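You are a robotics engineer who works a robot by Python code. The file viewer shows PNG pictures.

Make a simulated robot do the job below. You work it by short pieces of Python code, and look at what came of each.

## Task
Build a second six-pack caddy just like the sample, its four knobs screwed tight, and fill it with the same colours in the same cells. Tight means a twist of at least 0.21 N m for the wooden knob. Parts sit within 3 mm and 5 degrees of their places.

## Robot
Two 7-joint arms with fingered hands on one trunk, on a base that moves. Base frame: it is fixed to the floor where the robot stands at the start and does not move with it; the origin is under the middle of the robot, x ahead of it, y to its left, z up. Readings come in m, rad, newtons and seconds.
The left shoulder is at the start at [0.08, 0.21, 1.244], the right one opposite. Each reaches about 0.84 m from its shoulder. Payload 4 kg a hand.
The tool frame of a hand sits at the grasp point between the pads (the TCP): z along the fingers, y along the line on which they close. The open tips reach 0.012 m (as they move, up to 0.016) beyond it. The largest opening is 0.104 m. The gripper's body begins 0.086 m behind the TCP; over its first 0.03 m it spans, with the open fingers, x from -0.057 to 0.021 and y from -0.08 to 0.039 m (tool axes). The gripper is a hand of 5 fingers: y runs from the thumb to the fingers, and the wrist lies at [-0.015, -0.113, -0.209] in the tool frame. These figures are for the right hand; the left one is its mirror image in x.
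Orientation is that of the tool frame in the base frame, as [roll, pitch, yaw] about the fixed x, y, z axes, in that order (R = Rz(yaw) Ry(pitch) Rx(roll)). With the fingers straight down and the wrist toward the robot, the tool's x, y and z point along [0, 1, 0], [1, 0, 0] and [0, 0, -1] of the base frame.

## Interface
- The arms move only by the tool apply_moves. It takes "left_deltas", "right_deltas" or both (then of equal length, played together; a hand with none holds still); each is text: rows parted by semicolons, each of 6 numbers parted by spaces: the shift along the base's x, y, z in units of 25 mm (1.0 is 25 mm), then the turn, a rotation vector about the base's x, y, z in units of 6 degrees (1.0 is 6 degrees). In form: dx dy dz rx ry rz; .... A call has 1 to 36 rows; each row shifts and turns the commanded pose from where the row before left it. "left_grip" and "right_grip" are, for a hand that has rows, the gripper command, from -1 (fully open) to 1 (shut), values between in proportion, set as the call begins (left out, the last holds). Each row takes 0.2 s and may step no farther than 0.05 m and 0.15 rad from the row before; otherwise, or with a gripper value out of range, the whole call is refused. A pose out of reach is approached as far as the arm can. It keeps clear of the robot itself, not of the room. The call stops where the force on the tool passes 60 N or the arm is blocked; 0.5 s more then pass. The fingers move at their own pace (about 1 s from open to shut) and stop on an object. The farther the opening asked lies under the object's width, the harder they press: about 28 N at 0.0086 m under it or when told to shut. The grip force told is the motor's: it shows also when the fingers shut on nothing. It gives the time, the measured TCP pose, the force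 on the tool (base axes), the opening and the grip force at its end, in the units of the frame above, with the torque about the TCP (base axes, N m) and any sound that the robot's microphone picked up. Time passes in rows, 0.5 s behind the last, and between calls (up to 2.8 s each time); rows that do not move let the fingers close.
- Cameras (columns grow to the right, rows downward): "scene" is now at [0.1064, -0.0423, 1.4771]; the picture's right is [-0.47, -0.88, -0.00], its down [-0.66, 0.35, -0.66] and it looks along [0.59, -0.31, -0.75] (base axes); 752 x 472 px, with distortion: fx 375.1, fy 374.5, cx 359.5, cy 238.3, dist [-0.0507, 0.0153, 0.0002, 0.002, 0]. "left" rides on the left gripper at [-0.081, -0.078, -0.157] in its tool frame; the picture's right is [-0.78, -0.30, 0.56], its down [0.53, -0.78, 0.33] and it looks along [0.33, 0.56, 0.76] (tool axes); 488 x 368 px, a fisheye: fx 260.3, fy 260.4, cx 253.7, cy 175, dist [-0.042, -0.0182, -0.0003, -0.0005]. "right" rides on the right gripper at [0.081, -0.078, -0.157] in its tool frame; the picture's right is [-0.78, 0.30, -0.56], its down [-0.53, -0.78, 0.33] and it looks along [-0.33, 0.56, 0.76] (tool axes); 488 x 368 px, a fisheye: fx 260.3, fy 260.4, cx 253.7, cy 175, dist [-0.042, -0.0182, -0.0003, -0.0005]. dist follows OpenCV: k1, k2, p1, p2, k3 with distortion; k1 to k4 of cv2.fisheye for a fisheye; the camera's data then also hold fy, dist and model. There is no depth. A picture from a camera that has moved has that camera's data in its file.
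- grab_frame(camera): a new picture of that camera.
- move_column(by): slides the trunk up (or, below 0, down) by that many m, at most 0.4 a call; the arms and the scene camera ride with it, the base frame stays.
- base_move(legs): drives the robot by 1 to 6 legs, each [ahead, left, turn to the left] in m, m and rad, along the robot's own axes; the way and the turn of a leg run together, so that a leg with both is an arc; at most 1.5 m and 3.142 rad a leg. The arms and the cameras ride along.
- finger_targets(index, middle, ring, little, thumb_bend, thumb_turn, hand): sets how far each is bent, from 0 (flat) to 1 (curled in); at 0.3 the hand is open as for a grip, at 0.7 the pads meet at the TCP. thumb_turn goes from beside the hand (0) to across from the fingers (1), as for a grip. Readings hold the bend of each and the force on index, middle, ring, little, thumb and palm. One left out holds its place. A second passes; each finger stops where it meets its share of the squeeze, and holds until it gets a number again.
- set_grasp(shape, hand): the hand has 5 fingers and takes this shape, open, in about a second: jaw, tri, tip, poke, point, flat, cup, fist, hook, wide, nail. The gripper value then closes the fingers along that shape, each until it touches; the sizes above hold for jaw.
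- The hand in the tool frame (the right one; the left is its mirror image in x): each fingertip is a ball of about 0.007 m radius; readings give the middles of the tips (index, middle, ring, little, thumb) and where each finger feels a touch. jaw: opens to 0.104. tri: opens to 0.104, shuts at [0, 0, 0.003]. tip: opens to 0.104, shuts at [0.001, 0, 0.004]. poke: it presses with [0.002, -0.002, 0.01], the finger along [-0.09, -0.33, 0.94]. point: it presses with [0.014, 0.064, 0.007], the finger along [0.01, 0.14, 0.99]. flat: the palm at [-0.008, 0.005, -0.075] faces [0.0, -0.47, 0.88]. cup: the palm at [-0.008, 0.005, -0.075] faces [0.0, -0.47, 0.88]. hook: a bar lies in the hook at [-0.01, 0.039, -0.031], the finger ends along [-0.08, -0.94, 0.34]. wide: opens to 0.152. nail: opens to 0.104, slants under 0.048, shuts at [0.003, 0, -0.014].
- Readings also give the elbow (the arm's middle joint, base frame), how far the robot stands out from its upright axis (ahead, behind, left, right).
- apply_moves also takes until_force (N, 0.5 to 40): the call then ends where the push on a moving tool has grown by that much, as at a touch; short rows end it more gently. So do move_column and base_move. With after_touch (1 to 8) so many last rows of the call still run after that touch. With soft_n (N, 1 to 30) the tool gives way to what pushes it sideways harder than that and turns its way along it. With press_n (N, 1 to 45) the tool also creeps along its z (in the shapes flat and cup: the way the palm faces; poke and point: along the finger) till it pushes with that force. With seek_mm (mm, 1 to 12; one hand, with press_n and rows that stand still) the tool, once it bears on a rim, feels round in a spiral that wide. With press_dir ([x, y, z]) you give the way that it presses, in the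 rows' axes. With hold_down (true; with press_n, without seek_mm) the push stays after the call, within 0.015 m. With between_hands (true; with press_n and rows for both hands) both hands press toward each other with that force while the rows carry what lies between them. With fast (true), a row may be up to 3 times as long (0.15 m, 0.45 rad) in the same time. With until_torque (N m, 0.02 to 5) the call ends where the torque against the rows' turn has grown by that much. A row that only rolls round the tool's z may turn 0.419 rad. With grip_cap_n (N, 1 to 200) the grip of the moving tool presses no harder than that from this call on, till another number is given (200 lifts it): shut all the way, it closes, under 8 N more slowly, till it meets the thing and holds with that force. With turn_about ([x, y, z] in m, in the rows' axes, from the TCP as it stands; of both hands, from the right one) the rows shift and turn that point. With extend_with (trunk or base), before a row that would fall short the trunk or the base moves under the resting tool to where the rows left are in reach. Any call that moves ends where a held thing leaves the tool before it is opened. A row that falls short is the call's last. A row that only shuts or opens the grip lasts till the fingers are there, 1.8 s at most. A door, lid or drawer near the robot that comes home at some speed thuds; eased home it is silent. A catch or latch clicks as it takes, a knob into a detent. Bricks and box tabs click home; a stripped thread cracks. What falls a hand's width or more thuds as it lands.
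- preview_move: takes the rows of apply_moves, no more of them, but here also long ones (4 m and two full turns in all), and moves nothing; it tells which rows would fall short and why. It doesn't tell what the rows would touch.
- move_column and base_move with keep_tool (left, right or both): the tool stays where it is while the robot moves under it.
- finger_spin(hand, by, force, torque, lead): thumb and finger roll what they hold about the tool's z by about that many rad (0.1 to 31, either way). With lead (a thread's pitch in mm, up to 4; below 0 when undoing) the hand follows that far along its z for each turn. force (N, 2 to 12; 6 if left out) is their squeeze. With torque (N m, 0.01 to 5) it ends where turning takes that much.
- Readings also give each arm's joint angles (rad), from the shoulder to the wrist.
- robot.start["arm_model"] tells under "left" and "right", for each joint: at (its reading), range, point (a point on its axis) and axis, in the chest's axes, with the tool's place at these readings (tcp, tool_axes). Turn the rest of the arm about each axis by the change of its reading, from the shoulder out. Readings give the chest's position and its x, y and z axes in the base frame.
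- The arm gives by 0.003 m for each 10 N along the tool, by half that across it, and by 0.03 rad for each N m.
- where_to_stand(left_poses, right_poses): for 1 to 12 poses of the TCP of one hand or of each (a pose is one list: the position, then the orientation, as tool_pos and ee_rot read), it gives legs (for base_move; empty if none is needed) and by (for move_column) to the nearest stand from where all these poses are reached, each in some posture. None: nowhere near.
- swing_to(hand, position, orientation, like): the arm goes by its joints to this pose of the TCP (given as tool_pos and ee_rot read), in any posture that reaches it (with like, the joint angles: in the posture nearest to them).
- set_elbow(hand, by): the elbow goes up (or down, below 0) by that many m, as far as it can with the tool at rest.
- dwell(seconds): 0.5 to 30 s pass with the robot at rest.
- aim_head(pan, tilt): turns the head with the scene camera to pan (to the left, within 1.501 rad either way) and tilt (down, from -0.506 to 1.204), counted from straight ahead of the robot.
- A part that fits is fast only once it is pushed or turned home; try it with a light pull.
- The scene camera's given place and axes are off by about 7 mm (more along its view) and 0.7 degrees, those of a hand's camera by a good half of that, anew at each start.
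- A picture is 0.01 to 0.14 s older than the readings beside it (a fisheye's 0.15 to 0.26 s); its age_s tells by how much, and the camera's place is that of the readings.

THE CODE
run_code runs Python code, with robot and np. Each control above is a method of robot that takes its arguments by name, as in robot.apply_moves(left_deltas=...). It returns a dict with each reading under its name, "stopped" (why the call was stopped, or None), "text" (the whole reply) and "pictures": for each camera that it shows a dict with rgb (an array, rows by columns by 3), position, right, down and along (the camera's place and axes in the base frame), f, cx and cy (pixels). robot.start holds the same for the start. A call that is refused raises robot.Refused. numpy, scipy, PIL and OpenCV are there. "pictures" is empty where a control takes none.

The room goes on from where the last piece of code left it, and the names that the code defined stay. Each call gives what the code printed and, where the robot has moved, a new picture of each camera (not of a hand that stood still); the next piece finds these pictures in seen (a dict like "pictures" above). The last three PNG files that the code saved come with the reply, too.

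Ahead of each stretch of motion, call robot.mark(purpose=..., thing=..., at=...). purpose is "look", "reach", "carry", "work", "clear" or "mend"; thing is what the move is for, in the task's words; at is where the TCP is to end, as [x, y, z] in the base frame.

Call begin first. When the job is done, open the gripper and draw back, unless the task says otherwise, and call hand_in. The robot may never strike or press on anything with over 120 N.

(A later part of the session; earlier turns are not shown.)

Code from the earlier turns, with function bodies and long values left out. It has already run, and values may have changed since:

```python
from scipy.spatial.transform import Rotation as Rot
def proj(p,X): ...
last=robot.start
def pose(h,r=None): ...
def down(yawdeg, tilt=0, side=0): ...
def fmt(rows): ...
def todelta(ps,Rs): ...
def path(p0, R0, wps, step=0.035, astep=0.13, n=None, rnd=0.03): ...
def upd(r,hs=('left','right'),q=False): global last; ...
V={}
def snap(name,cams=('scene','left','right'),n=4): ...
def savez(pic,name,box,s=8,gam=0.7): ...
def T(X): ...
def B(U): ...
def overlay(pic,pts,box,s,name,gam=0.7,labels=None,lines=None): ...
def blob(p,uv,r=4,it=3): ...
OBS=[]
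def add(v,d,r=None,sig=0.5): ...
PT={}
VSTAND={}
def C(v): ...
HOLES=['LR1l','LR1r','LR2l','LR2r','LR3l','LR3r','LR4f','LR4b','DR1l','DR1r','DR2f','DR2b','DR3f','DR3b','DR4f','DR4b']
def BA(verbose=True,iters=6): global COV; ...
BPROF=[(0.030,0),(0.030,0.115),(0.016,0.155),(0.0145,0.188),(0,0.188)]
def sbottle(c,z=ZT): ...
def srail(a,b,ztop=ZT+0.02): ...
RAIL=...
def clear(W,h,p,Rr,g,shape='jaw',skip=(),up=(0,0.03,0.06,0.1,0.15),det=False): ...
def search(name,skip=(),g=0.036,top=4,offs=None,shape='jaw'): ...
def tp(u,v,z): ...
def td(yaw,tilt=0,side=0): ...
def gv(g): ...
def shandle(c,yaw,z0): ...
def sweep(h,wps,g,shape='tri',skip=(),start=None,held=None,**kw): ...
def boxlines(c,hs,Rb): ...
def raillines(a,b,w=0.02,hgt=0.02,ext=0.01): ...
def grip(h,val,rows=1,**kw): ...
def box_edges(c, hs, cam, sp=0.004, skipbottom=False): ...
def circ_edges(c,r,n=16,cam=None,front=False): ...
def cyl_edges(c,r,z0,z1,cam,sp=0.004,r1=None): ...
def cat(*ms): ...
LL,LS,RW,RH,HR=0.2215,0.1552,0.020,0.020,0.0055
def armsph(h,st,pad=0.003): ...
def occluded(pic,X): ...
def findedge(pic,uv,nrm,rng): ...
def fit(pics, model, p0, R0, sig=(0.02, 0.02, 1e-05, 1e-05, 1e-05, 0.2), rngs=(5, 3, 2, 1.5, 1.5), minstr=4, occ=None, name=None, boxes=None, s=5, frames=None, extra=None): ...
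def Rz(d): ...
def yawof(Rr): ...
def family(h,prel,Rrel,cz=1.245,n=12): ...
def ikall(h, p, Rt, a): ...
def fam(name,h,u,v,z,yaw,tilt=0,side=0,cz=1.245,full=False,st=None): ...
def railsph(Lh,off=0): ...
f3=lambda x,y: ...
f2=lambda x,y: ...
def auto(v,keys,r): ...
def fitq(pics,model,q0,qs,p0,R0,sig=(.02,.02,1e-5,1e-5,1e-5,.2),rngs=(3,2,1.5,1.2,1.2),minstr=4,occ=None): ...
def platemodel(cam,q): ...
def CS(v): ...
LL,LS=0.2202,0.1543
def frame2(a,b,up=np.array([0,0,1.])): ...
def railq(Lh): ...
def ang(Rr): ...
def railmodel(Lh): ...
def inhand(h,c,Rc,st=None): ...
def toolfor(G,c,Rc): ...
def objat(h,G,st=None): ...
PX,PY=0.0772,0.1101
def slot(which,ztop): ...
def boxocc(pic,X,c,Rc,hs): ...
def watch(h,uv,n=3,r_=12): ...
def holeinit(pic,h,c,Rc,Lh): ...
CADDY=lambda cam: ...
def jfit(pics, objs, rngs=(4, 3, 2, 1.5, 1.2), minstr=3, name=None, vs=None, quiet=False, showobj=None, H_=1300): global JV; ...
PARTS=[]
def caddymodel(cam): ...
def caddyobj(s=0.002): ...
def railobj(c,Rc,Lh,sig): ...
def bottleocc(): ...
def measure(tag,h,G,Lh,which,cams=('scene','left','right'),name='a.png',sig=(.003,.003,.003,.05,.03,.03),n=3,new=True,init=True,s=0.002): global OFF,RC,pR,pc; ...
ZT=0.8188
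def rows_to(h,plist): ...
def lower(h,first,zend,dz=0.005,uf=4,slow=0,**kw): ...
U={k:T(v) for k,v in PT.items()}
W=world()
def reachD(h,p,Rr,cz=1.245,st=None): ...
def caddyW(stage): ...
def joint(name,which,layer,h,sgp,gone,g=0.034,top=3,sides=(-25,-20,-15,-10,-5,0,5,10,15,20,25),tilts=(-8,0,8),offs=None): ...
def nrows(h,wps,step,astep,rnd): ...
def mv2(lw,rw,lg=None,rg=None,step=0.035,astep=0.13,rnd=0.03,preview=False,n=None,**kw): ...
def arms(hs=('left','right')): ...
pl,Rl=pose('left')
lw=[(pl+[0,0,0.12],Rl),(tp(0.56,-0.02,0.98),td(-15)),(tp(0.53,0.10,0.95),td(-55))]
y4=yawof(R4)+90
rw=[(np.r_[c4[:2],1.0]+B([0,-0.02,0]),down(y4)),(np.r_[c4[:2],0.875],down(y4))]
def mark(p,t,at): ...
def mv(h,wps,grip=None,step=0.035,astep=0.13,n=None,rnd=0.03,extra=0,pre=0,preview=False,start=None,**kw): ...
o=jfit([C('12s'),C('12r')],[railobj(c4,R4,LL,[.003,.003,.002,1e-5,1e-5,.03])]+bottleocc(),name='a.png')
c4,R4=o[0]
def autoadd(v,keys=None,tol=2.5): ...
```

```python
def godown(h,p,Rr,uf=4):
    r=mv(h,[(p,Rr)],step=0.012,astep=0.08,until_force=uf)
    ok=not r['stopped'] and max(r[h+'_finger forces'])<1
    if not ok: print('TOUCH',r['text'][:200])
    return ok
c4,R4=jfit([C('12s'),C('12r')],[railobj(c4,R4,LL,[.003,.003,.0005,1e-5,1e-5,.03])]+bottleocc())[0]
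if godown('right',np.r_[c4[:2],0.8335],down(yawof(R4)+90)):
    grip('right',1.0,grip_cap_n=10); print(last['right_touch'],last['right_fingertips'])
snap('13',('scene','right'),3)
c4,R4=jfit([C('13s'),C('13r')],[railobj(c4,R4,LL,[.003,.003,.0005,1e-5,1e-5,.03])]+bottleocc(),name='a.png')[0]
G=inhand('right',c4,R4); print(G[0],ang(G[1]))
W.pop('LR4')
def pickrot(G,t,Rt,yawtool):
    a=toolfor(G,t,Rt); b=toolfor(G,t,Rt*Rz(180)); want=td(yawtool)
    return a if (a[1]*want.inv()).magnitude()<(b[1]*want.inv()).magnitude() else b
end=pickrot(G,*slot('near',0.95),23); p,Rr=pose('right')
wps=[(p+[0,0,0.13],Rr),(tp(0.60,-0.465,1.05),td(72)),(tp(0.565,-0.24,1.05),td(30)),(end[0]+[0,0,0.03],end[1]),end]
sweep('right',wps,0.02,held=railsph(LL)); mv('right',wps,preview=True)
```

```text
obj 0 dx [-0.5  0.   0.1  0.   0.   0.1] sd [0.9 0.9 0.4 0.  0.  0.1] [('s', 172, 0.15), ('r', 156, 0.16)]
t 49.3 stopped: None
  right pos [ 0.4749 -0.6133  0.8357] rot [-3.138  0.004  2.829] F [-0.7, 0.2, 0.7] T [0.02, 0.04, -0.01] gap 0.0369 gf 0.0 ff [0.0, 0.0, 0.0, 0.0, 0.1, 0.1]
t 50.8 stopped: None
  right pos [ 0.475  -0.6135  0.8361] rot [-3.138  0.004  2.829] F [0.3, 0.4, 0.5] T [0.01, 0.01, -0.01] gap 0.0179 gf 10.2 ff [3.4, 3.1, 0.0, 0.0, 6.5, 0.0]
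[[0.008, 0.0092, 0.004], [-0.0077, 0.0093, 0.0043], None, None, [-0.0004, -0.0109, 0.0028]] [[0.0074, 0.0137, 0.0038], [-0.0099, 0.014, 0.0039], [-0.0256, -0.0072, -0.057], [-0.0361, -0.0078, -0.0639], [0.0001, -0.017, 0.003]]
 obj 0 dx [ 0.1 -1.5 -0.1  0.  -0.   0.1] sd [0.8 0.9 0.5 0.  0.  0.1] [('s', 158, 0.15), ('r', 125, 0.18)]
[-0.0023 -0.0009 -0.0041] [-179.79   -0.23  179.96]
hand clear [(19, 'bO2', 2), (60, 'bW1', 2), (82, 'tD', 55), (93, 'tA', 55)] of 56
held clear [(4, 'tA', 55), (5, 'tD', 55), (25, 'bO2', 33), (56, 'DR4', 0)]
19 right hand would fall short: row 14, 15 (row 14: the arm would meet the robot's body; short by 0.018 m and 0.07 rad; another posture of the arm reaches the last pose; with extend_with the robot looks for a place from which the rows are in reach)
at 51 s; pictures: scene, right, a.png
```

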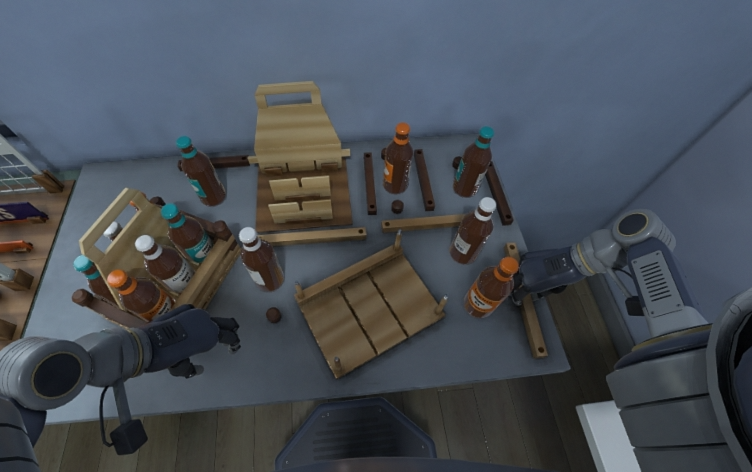

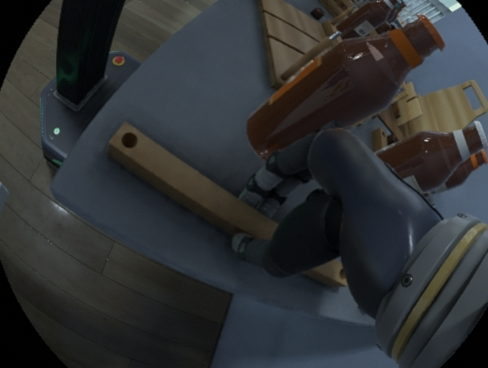

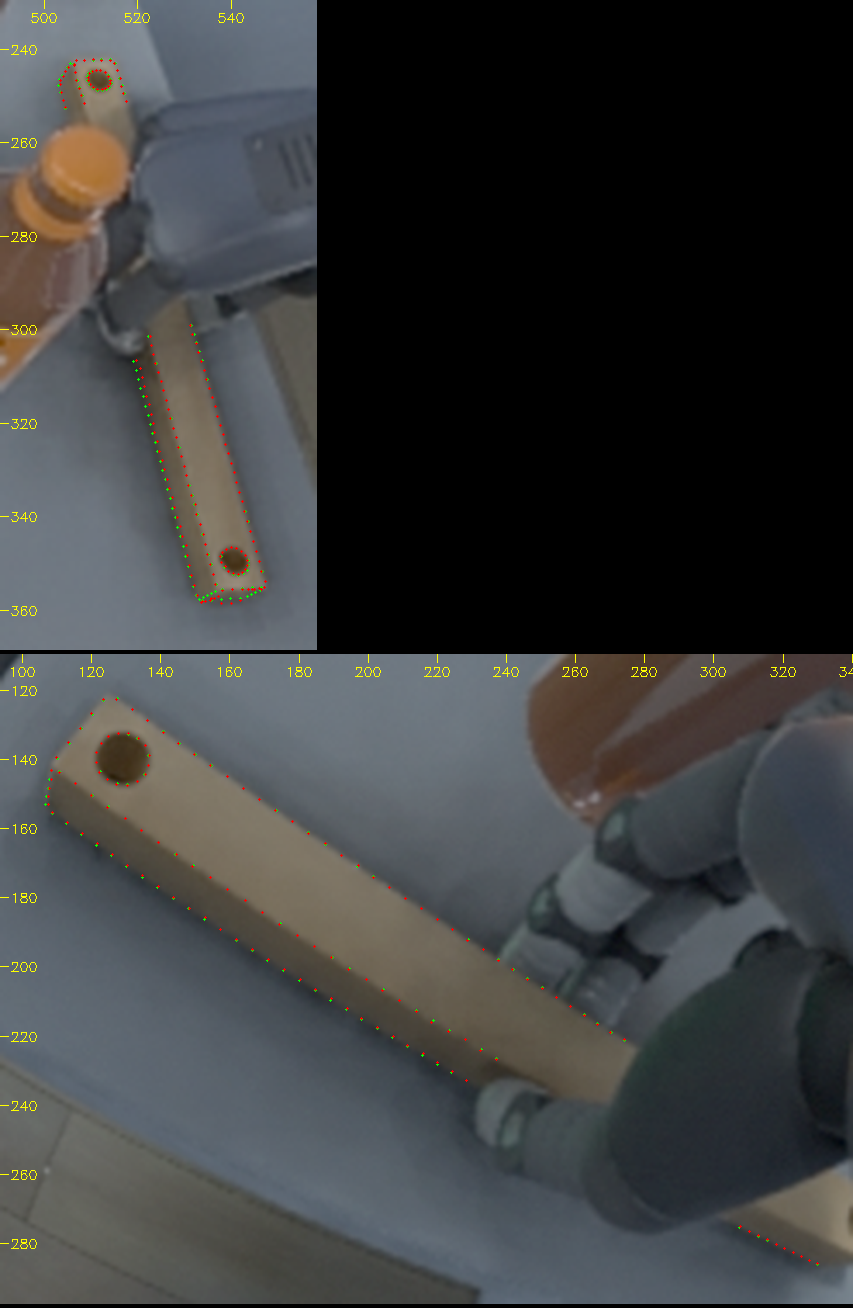

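```python
alts={'fwd':[(p+[0,0,0.13],Rr),(tp(0.63,-0.465,1.05),td(75)),(tp(0.64,-0.25,1.045),td(45)),(tp(0.60,-0.19,0.985),td(28)),end],
'front':[(p+[0,0,0.05],Rr),(tp(0.54,-0.46,0.93),td(70)),(tp(0.50,-0.38,0.965),td(30)),(tp(0.53,-0.24,0.97),td(23)),end]}
for k,w in alts.items():
    print(k); sweep('right',w,0.02,held=railsph(LL)); mv('right',w,preview=True)
```

```text
fwd
hand clear [(19, 'bO2', 2), (60, 'bW1', 2), (82, 'tD', 56), (93, 'tA', 56)] of 57
held clear [(4, 'tA', 56), (5, 'tD', 56), (22, 'bW1', 36), (23, 'bO2', 29)]
20 every row is in reach
front
hand clear [(18, 'bO2', 9), (60, 'bW1', 2), (65, 'tD', 40), (93, 'tA', 52)] of 53
held clear [(4, 'tA', 52), (5, 'tD', 52), (11, 'bO2', 40), (56, 'DR4', 0)]
18 every row is in reach
at 51 s; pictures: scene
```

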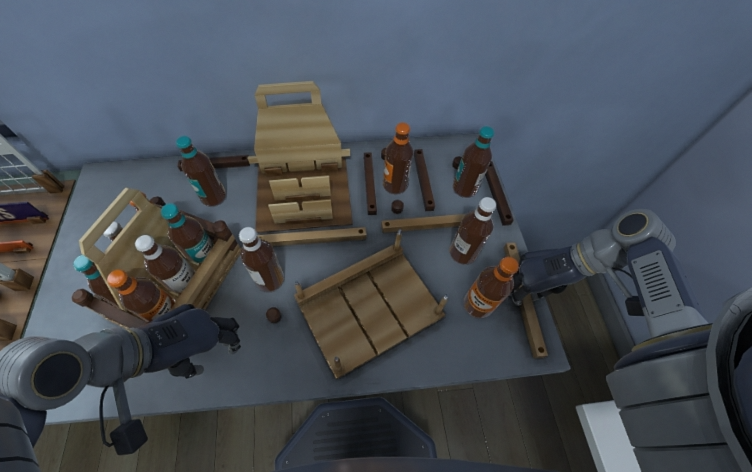

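```python
mark('carry','long rail',toolfor(G,*slot('near',0.85))[0])
mv('right',alts['fwd'],step=0.03); arms(('right',))
G,Rt=measure('14','right',G,LL,'near')
```

```text
t 56.5 stopped: None
  right pos [ 0.4962 -0.3238  0.944 ] rot [3.139 0.    1.72 ] F [0.9, -0.2, -0.5] T [-0.01, 0.02, -0.01] gap 0.0161 gf 9.9 ff [4.5, 4.7, 0.1, 0.1, 9.1, 0.0]
   right q [-1.319, -0.635, 0.447, 2.285, -0.106, -1.155, 0.632] elbow [ 0.303 -0.496  1.096] tcp [ 0.562 -0.187  0.944] chest 1.3279
 obj 0 dx [-0.2  1.1 -0.7 -0.8 -0.1  0.8] sd [0.6 0.6 0.6 0.6 0.3 0.1] [('s', 148, 0.18), ('l', 79, 0.16), ('r', 107, 0.17)]
 obj 1 dx [-0.9  0.8  0.   0.  -0.  -0.1] sd [0.7 0.6 0.  0.  0.  0.1] [('s', 400, 0.21), ('l', 412, 0.21), ('r', 311, 0.23)]
rail [ 0.4972 -0.3283  0.9474] [ -0.49   0.13 -80.12] plate [ 0.5703 -0.314   0.8306] 8.59
 hole bottom vs post (along,across,z) [3.1 5.1] 0.9272
 hole bottom vs post (along,across,z) [3.1 0.1] 0.9277
at 56 s; pictures: scene, right, a.png
```

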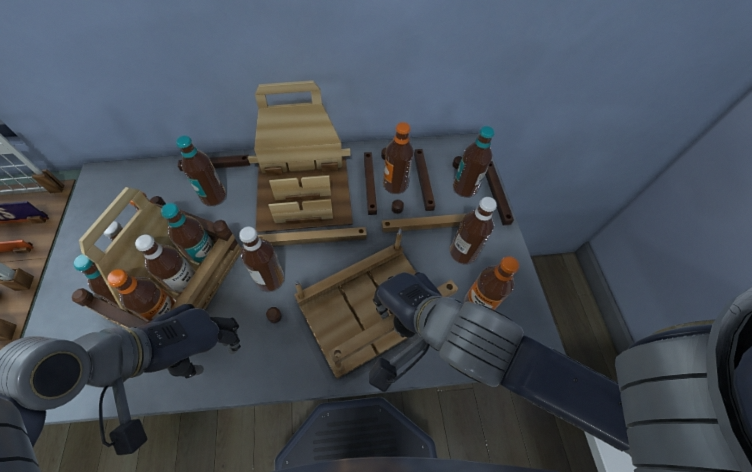

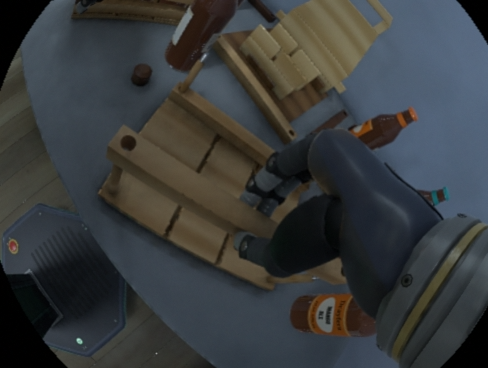

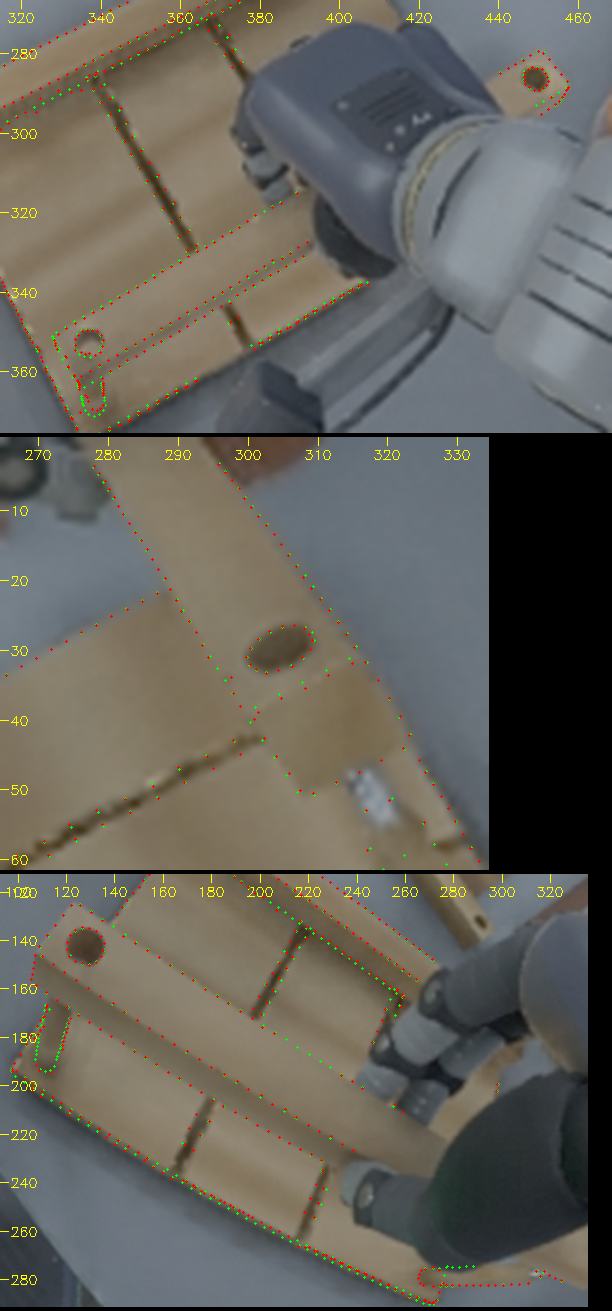

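```python
TAG=[14]
def nt(): TAG[0]+=1; return str(TAG[0])
def target(G,which,z,Rt):
    t,R_=slot(which,z)
    if R_.apply([1,0,0])@Rt.apply([1,0,0])<0: R_=R_*Rz(180)
    return toolfor(G,t,R_)
def seat(h,Lh,which,layer,tries=2,tol=0.0017,hz=0.9465,**kw):
    global G,Rt
    for i in range(tries):
        if max(np.linalg.norm(o) for o in OFF)<tol: break
        mv(h,[target(G,which,hz,Rt)],n=2)
        G,Rt=measure(nt(),h,G,Lh,which,init=False,**kw)
    if max(np.linalg.norm(o) for o in OFF)>tol+0.0005: print('not aligned'); return
    zt=0.8295+0.02*layer; f=target(G,which,RC[0][2]-0.001,Rt)
    p,Rr=pose(h); f=(p+(f[0]-p)*[0.6,0.6,1],Rot.from_rotvec((f[1]*Rr.inv()).as_rotvec()*0.6)*Rr)
    r=lower(h,f,f[0][2]-(RC[0][2]-0.001-zt)-0.0025,slow=4); print('rail top',objat(h,G)[0],'want',zt)
    return r
seat('right',LL,'near',1)
snap(nt(),n=2); savez(V[str(TAG[0])+'s'],'c.png',(280,210,470,390),6,0.6)
```

```text
t 57.2 stopped: None
  right pos [ 0.4937 -0.3215  0.9442] rot [3.136 0.006 1.695] F [-0.3, -0.8, -0.3] T [0.0, 0.02, -0.03] gap 0.0149 gf 9.6 ff [4.4, 4.1, 0.0, 0.0, 8.7, 0.0]
 obj 0 dx [-1.3 -1.4 -1.1  1.2  0.  -0.7] sd [0.6 0.6 0.6 0.7 0.3 0.1] [('s', 143, 0.29), ('l', 78, 0.21), ('r', 115, 0.21)]
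 obj 1 dx [-0.4  0.   0.   0.  -0.  -0.1] sd [0.7 0.6 0.  0.  0.  0.1] [('s', 401, 0.21), ('l', 401, 0.22), ('r', 311, 0.24)]
rail [ 0.493  -0.3249  0.9466] [  0.86  -0.19 -82.26] plate [ 0.5699 -0.314   0.8306] 8.48
 hole bottom vs post (along,across,z) [-0.6 -1.6] 0.9269
 hole bottom vs post (along,across,z) [-0.6  1.3] 0.9262
t 62.5 stopped: stopped in row 23 (right hand): the force on the tool changed by as much as was asked; the commanded pose now lies on the row's line, as far along as the tool got
  right pos [ 0.4929 -0.3207  0.8486] rot [-3.139 -0.001  1.705] F [0.5, -0.4, 0.3] T [-0.03, 0.02, -0.01] gap 0.0151 gf 10.0 ff [4.4, 4.7, 0.0, 0.0, 9.6, 0.0]
rail top [ 0.4922 -0.3241  0.851 ] want 0.8495
at 62 s; pictures: scene, right, a.png, c.png
```

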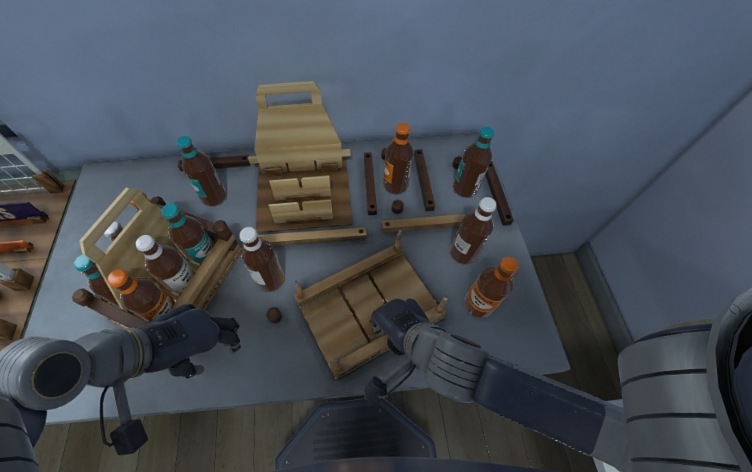

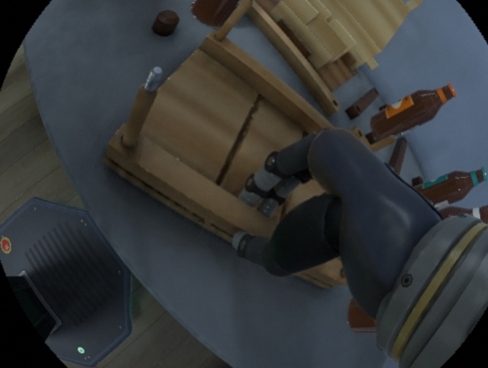

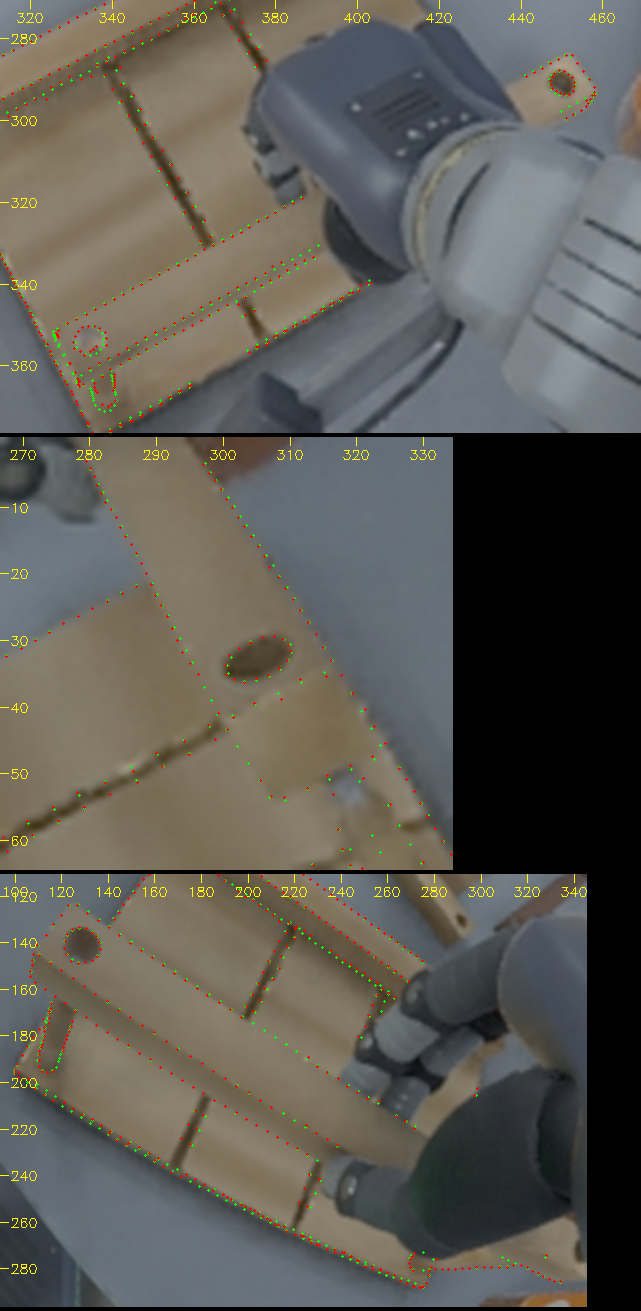

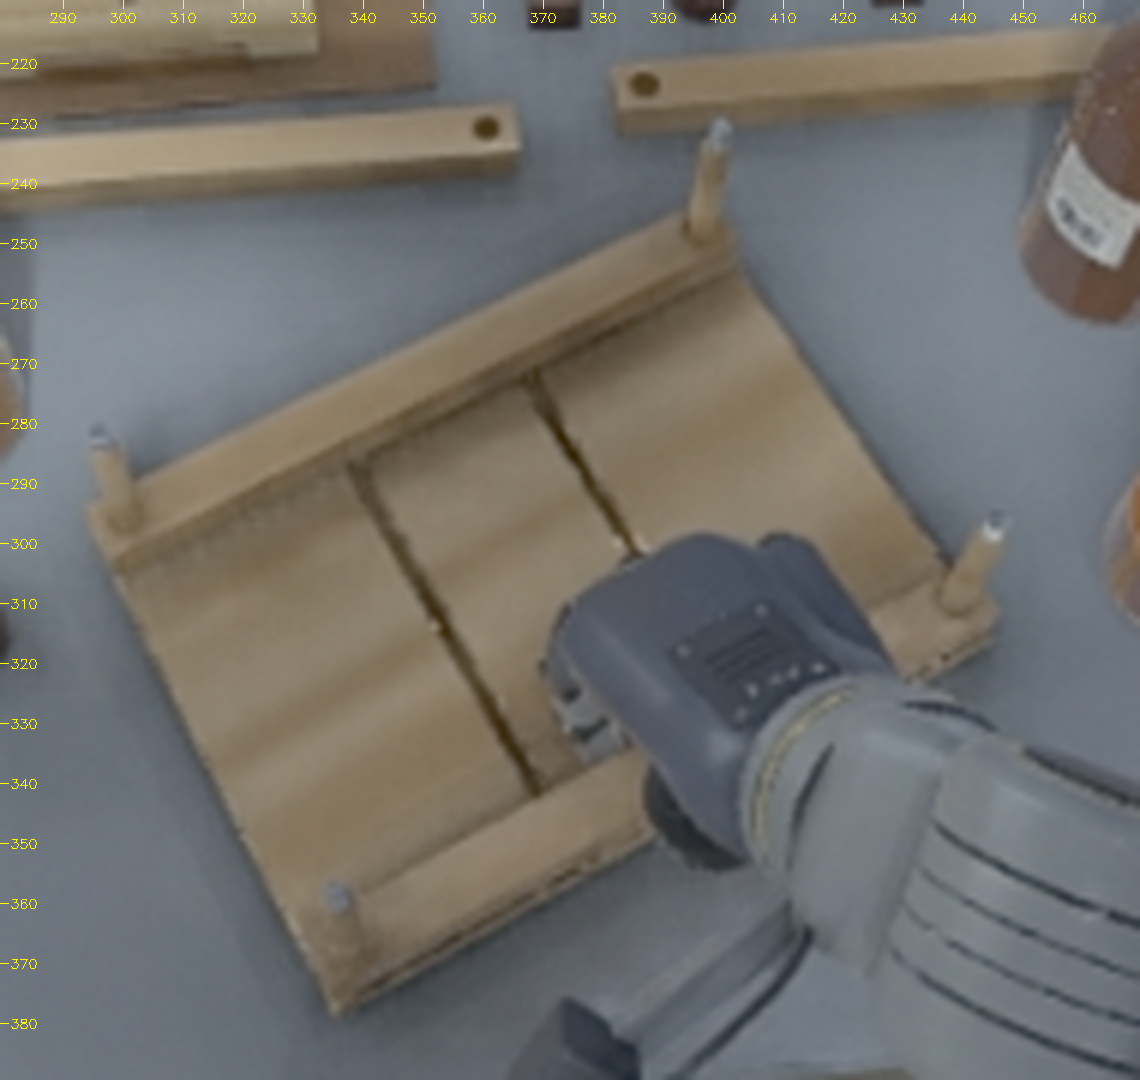

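```python
PARTS.append(([-PX,0,0.01],[0.01,PY+0.0107,0.01]))
U.update({k:T(v) for k,v in PT.items()}); U['DR1l']=U['DR1r']+[0.004,LS,0]
for k in('bO1','bO2','bT1','bT2','bW1','bW2'): W[k]=sbottle(U[k])
for k,(a,b) in RAIL.items():
    if k in W: W[k]=srail(U[a],U[b])
Wsave=dict(W)
for pos in((0.53,-0.47),(0.68,-0.475)):
    W['bO1']=sbottle(pos); print(pos)
    joint('LR3','near',3,'right',(0,23),('DR2','DR3','LR2'),top=2,tilts=(-12,-6,0,6),offs=np.arange(-0.07,0.071,0.01))
    joint('LR3','near',3,'left',(0,23),('DR2','DR3','LR2'),top=1,tilts=(-12,-6,0,6),offs=np.arange(-0.07,0.071,0.01))
W=dict(Wsave)
joint('LR3','far',3,'right',(180,203),('DR2','DR3','LR2','bO1'),top=2)
joint('LR2','far',3,'right',(0,23),('DR2','DR3','bO1'),top=2)
joint('LR2','far',3,'left',(0,23),('DR2','DR3','bO1'),top=2)
```

```text
(0.53, -0.47)
LR3 near 3 right (0, 23) []
    (12.0, 0.0, -20, 0, 'pick', 20, 'bW1', [0.813, -0.329], 0.401, 'place', 67, 'tA')
    (11.8, 0.0, -10, -6, 'pick', 15, 'bW1', [0.813, -0.329], 0.41, 'place', 63, 'tD')
LR3 near 3 left (0, 23) []
    (11.6, 0.0, 0, -12, 'pick', 15, 'bW1', [0.813, -0.329], 0.601, 'place', 54, 'tA')
(0.68, -0.475)
LR3 near 3 right (0, 23) []
    (12.0, 0.0, -20, 0, 'pick', 20, 'bW1', [0.813, -0.329], 0.401, 'place', 67, 'tA')
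    (11.8, 0.0, -10, -6, 'pick', 15, 'bW1', [0.813, -0.329], 0.41, 'place', 63, 'tD')
LR3 near 3 left (0, 23) []
    (11.6, 0.0, 0, -12, 'pick', 15, 'bW1', [0.813, -0.329], 0.601, 'place', 54, 'tA')
LR3 far 3 right (180, 203) ['bO1']
    (12.5, 0.0, 15, 0, 'pick', 21, 'bW1', [0.813, -0.329], 0.607, 'place', 40, 'tB')
    (12.0, 0.0, 20, 0, 'pick', 24, 'bW1', [0.813, -0.329], 0.611, 'place', 33, 'tB')
LR2 far 3 right (0, 23) ['bO1']
    (-15.0, -0.06, 5, 8, 'pick', 2, 'div1', [0.802, -0.109], 0.41, 'place', -7, 'tC')
    (-15.4, -0.06, 25, 0, 'pick', 7, 'div1', [0.802, -0.109], 0.411, 'place', -7, 'tC')
LR2 far 3 left (0, 23) ['bO1']
    (-2.2, -0.06, 25, 8, 'pick', 9, 'div1', [0.802, -0.109], 0.479, 'place', 8, 'bW1')
    (-2.5, -0.06, 20, 8, 'pick', 7, 'div1', [0.802, -0.109], 0.466, 'place', 18, 'bW1')
at 62 s; pictures: none, as the robot has not moved
```

```python
def bottlemodel(cam,q):
    rb,hb,rn,hn,rc,hc,ht=q
    return cat(cyl_edges([0,0],rb,0.006,hb-0.01,cam,0.006),cyl_edges([0,0],rn,hn,hc-0.002,cam,0.003),cyl_edges([0,0],rc,hc+0.001,ht-0.002,cam,0.002),circ_edges([0,0,ht-0.001],rc-0.0005,16),circ_edges([0,0,0.001],rb-0.001,24,cam,True))
for k,vs in(('bO2',['12r','13r','14r','7s','7r']),('bO1',['7s','7r','14r','12l','16r'])):
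    a,b,BQ=fitq([C(v) for v in vs],bottlemodel,[.030,.12,.012,.168,.014,.181,.189],[.002,1e-5,.002,1e-5,.002,1e-5,.002],np.r_[PT[k][:2],ZT],Rot.identity(),sig=(.003,.003,1e-5,1e-5,1e-5,1e-5)); print(T(a))
    PT[k][:2]=a[:2]
overlay(C('13r'),[np.r_[PT['bO2'][:2],ZT+z] for z in np.arange(0,0.2,0.01)],(230,0,470,170),6,'a.png',labels=[int(z) for z in np.arange(0,200,10)])
p,Rr=pose('right'); b1=np.r_[PT['bO1'][:2],0.9955]
wps=[(p+[0,0,0.12],Rr),(tp(0.72,-0.23,1.04),td(10)),(b1+[0,0,0.055]-B([0.03,0,0]),td(0)),(b1+[0,0,0.035],td(0))]
sweep('right',wps,0.05); mv('right',wps,preview=True)
fam('bO1','right',*T(b1)[:2],1.03,0,cz=1.33,full=True)
for y in(-30,0,30): fam('park %d'%y,'right',0.685,-0.465,1.03,y,cz=1.33)
```

```text
dx [-0.8 -0.6 -0. ] [-0. -0. -0.] q [ 29.3 120.   13.  168.   14.4 181.  187.1] +- [0.2 0.  0.2 0.  0.2 0.  0.3] med 0.55 235
[ 0.6141 -0.3777  0.8188]
dx [ 0.5 -0.   0. ] [ 0. -0.  0.] q [ 28.8 120.   12.3 168.   12.8 181.  191.1] +- [0.2 0.  0.3 0.  0.3 0.  0.4] med 0.42 297
[ 0.9333 -0.2568  0.8188]
hand clear [(20, 'bO1', 50), (55, 'tD', 0), (79, 'tA', 0), (92, 'tC', 24)] of 52
18 every row is in reach
bO1 right 1.33 [(-60, 0.9, 1.19), (-30, 0.74, 1.13), (0, 0.67, 1.1), (30, 0.71, 1.13), (60, 0.84, 1.19), (90, 0.75, 1.28), (120, 0.45, 1.38), (150, -0.03, 1.44)]
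     -60 [-0.66  1.12  1.24  1.21 -0.74 -1.11 -0.49] [ 0.28 -0.03 -0.14] 0.002
     -30 [-0.46  0.87  0.69  1.21 -0.41 -1.27 -0.22] [ 0.27 -0.1  -0.2 ] 0.002
     0 [-0.08  0.77  0.    1.21 -0.05 -1.34  0.08] [ 0.27 -0.19 -0.23] 0.002
     30 [ 0.3   0.87 -0.69  1.21  0.31 -1.3   0.38] [ 0.28 -0.29 -0.2 ] 0.002
     60 [ 0.5   1.12 -1.24  1.21  0.65 -1.16  0.66] [ 0.3  -0.35 -0.14] 0.002
     90 [ 0.53  1.41 -1.68  1.21  0.97 -0.95  0.89] [ 0.32 -0.38 -0.05] 0.002
     120 [ 0.44  1.69 -2.11  1.21  1.28 -0.68  1.07] [ 0.34 -0.35  0.05] 0.002
     150 [ 0.22  1.9  -2.6   1.21  1.66 -0.39  1.13] [ 0.35 -0.28  0.11] 0.002
park -30 right 1.33 [(-60, 0.46, 1.16), (-30, 0.46, 1.06), (0, 0.38, 1.03), (30, 0.33, 1.06), (60, 0.22, 1.16), (90, 0.32, 1.28), (120, 0.36, 1.41), (150, 0.01, 1.5)]
park 0 right 1.33 [(-60, 0.28, 1.16), (-30, 0.2, 1.07), (0, 0.29, 1.03), (30, 0.4, 1.07), (60, 0.19, 1.16), (90, 0.16, 1.28), (120, 0.34, 1.41), (150, 0.01, 1.5)]
park 30 right 1.33 [(-60, -0.03, 1.16), (-30, -0.08, 1.08), (0, 0.09, 1.04), (30, 0.34, 1.08), (60, 0.16, 1.16), (90, 0.18, 1.28), (120, 0.33, 1.4), (150, 0.01, 1.49)]
at 62 s; pictures: scene, a.png
```

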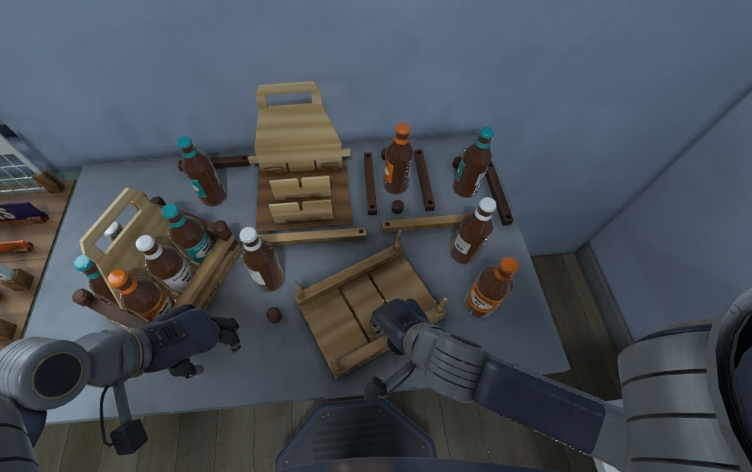

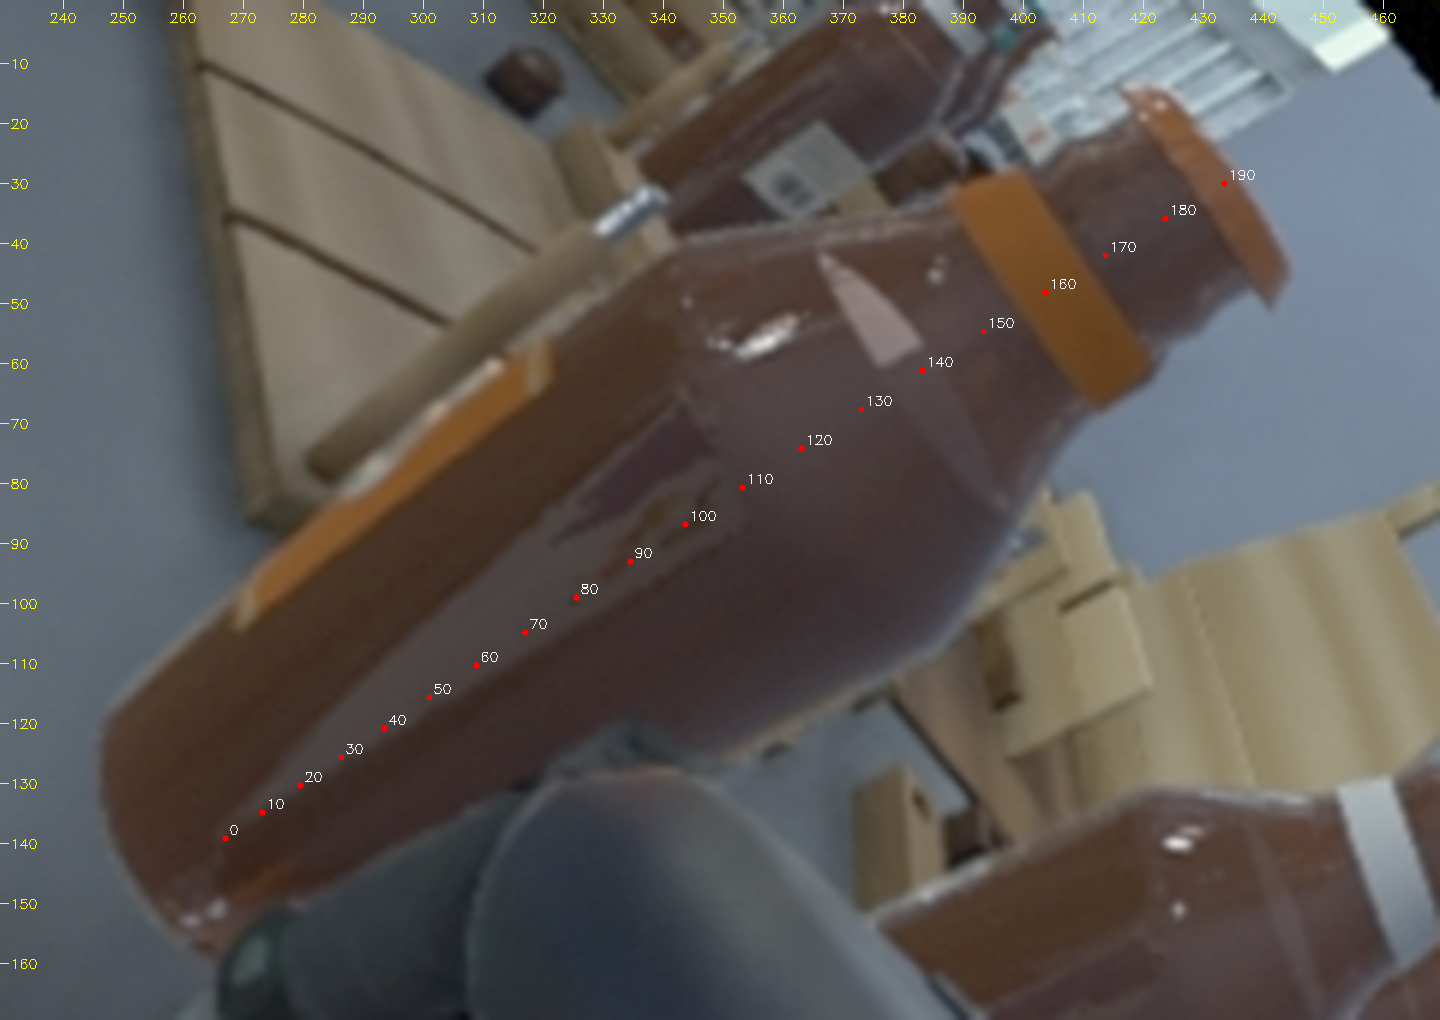

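```python
BPROF[:]=[(0.0295,0),(0.0295,0.118),(0.016,0.157),(0.0148,0.191),(0,0.191)]
BQ=np.array([.029,.12,.0125,.168,.0142,.184,.191])
mark('clear','long rail',wps[0][0]); grip('right',gv(0.05))
mark('reach','orange bottle (to move it out of the way of the dark rails)',np.r_[b1[:2],0.997])
mv('right',wps); arms(('right',))
t=nt(); snap(t,('scene','right'),3)
def bottleobj(p,Rr=None,sig=(.004,.004,1e-5,1e-5,1e-5,1e-5)): return dict(model=lambda cam:bottlemodel(cam,BQ),p=np.array(p,float),R=Rr or Rot.identity(),sig=list(sig))
b=jfit([C(t+'s'),C(t+'r')],[bottleobj(np.r_[PT['bO1'][:2],ZT])],name='a.png')[0][0]; print(b,pose('right')[0])
```

```text
t 64.2 stopped: None
  right pos [ 0.4931 -0.3209  0.8484] rot [-3.141 -0.001  1.705] F [-0.2, 0.0, 0.1] T [0.01, 0.02, 0.01] gap 0.0499 gf 0.2 ff [0.0, 0.1, 0.0, 0.1, 0.1, 0.0]
t 68.5 stopped: None
  right pos [ 0.8385 -0.4861  1.0302] rot [-3.136  0.007  1.315] F [-0.4, 0.4, 1.1] T [-0.01, -0.03, -0.01] gap 0.0499 gf 0.1 ff [0.0, 0.0, 0.1, 0.0, 0.1, 0.0]
   right q [-0.543, 0.934, 0.86, 1.22, -0.506, -1.246, -0.302] elbow [ 0.557 -0.174  1.138] tcp [ 0.934 -0.257  1.03 ] chest 1.3285
 obj 0 dx [-2.4 -0.6  0.  -0.   0.   0. ] sd [1.1 1.2 0.  0.  0.  0. ] [('r', 55, 0.26)]
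[ 0.8352 -0.4859  0.8188] [ 0.8385 -0.4861  1.0302]
at 69 s; pictures: scene, right, a.png
```

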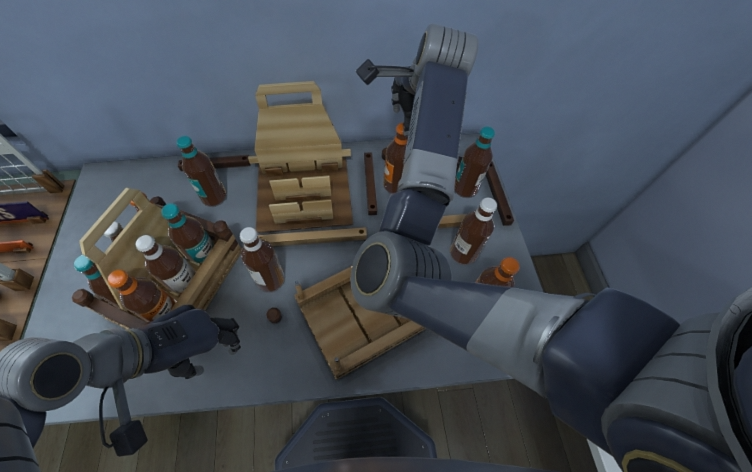

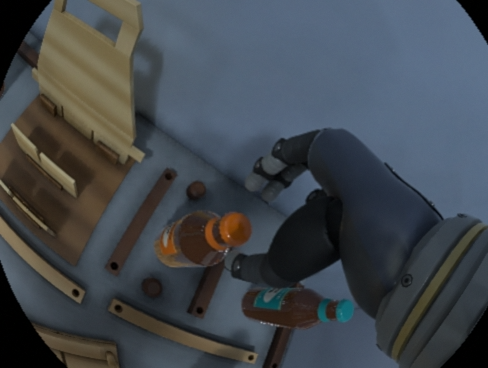

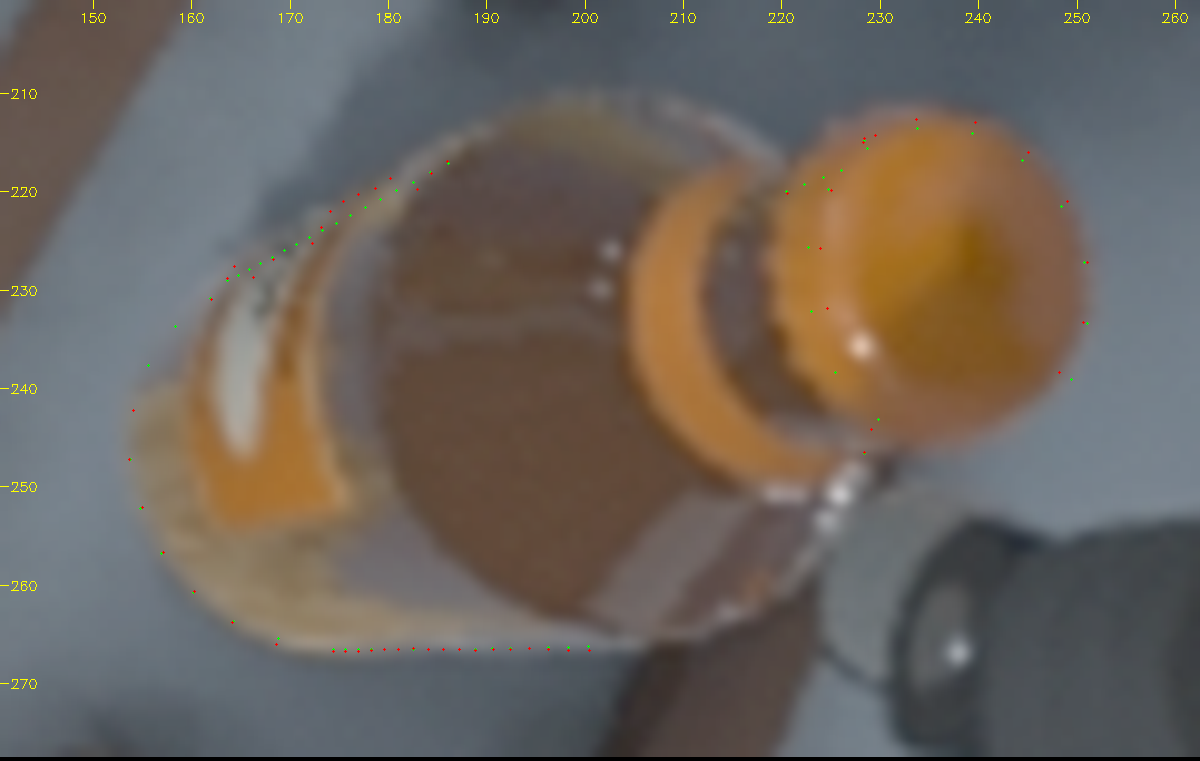

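```python
autoadd(t+'r'); add(t+'r',{'k3':(196.5,187.5),'k2':(152,286)},sig=1.2)
def bottlesph(dz=0.178): return np.array([[0,0,dz-z,r] for z,r in[(0.029,0.029),(0.06,0.029),(0.09,0.029),(0.115,0.029)]]+[[0.021*np.cos(a),0.021*np.sin(a),dz-0.008,0.008] for a in np.arange(8)*np.pi/4])
bg=np.r_[b[:2]+[0.001,0],0.9975]; park=tp(0.685,-0.465,0.9975)
car=[(bg+[0,0,0.045],td(0)),(tp(0.83,-0.345,1.045),td(0)),(tp(0.80,-0.44,1.045),td(0)),(tp(0.73,-0.47,1.04),td(0)),(park+[0,0,0.012],td(0))]
sweep('right',car,0.03,skip=('bO1',),start=(bg,td(0)),held=bottlesph(),rnd=0.02)
if mv('right',[(bg,td(0))]+car,preview=True,rnd=0.02) and godown('right',bg,td(0)):
    grip('right',1.0,rows=2,grip_cap_n=18); print(last['right_touch'],last['right_fingertips'])
    t=nt(); snap(t,('right',),2); savez(V[t+'r'],'a.png',(140,130,340,300),6)
```

```text
17r ['LR2r', 'LR3l', 'LR3r', 'DR2f', 'DR2b', 'DR3f']
hand clear [(52, 'bW1', 22), (60, 'bT1', 22), (77, 'bO2', 40), (114, 'wall', 0)] of 41
held clear [(23, 'DR2', 1), (24, 'bW1', 23), (26, 'k2', 1), (28, 'DR3', 12)]
15 every row is in reach
t 71.0 stopped: None
  right pos [ 0.8351 -0.4839  0.9972] rot [ 3.141 -0.004  1.316] F [1.4, 0.4, -0.5] T [0.0, 0.03, -0.01] gap 0.0499 gf 0.1 ff [0.0, 0.1, 0.0, 0.0, 0.1, 0.0]
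t 72.9 stopped: None
  right pos [ 0.8351 -0.484   0.9974] rot [ 3.139 -0.004  1.316] F [0.8, -0.7, 0.0] T [0.01, -0.04, -0.04] gap 0.0191 gf 12.9 ff [6.0, 6.0, 0.1, 0.0, 11.5, 0.0]
[[0.0073, 0.0109, 0.0053], [-0.0058, 0.0143, 0.0062], None, None, [0.0004, -0.012, 0.0027]] [[0.0092, 0.0152, 0.0044], [-0.0088, 0.0182, 0.0033], [-0.025, -0.0072, -0.0588], [-0.0359, -0.0072, -0.0664], [0.0001, -0.0173, 0.0036]]
at 73 s; pictures: scene, right, a.png
```

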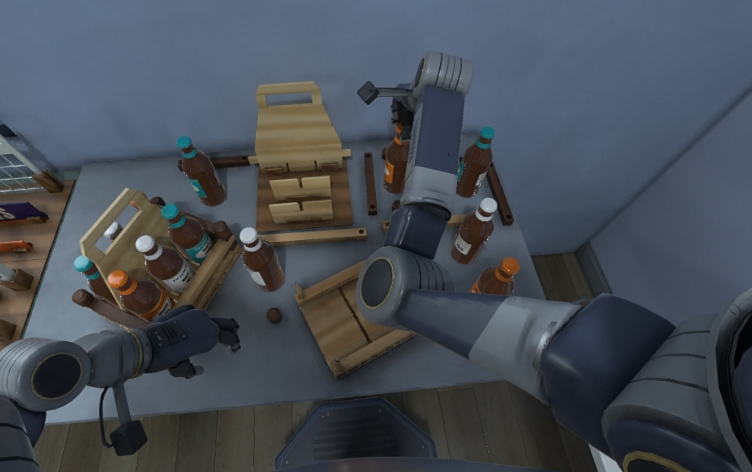

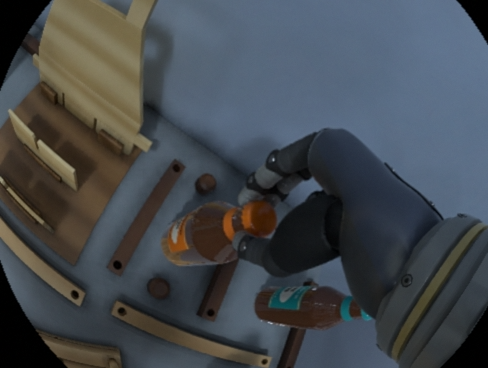

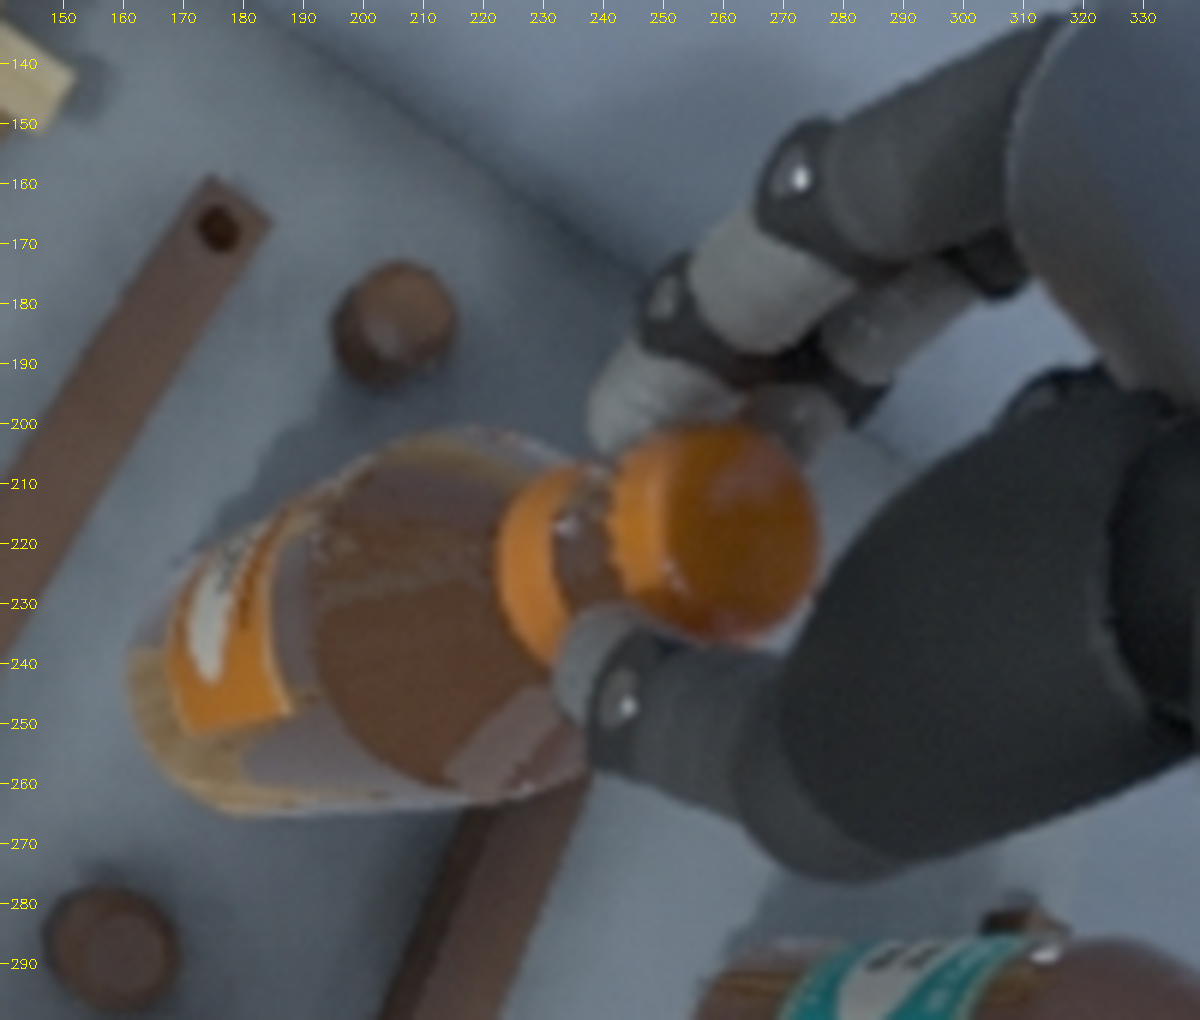

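```python
mark('carry','orange bottle (set aside, it blocks the dark rails and knobs)',park)
p,Rr=pose('right')
mv('right',[(p+[0,0,0.047],Rr)],step=0.015); print(last['right_touch'])
t=nt(); snap(t,('scene','right'),2)
b,Rb=jfit([C(t+'s'),C(t+'r')],[bottleobj(np.r_[b[:2],ZT]+pose('right')[0]-p,None,(.006,.006,.003,.04,.04,1e-5))],name='a.png')[0]; print(b,ang(Rb),inhand('right',b,Rb)[0])
```

```text
t 74.1 stopped: None
  right pos [ 0.8358 -0.484   1.045 ] rot [ 3.141 -0.003  1.316] F [0.1, 0.1, -4.5] T [0.01, 0.01, -0.04] gap 0.0173 gf 17.9 ff [7.3, 6.2, 0.0, 0.0, 15.1, 0.0]
[[0.0071, 0.0105, 0.0041], [-0.0074, 0.0131, 0.005], None, None, [0.0002, -0.0123, 0.004]]
 obj 0 dx [-1.6  3.2  1.3  0.1 -0.   0. ] sd [1.3 1.3 1.9 0.4 0.4 0. ] [('s', 9, 0.26), ('r', 48, 0.32)]
[ 0.8343 -0.4827  0.8677] [ 0.14 -0.   -0.  ] [ 0.0004 -0.0019  0.1773]
at 74 s; pictures: scene, right, a.png
```

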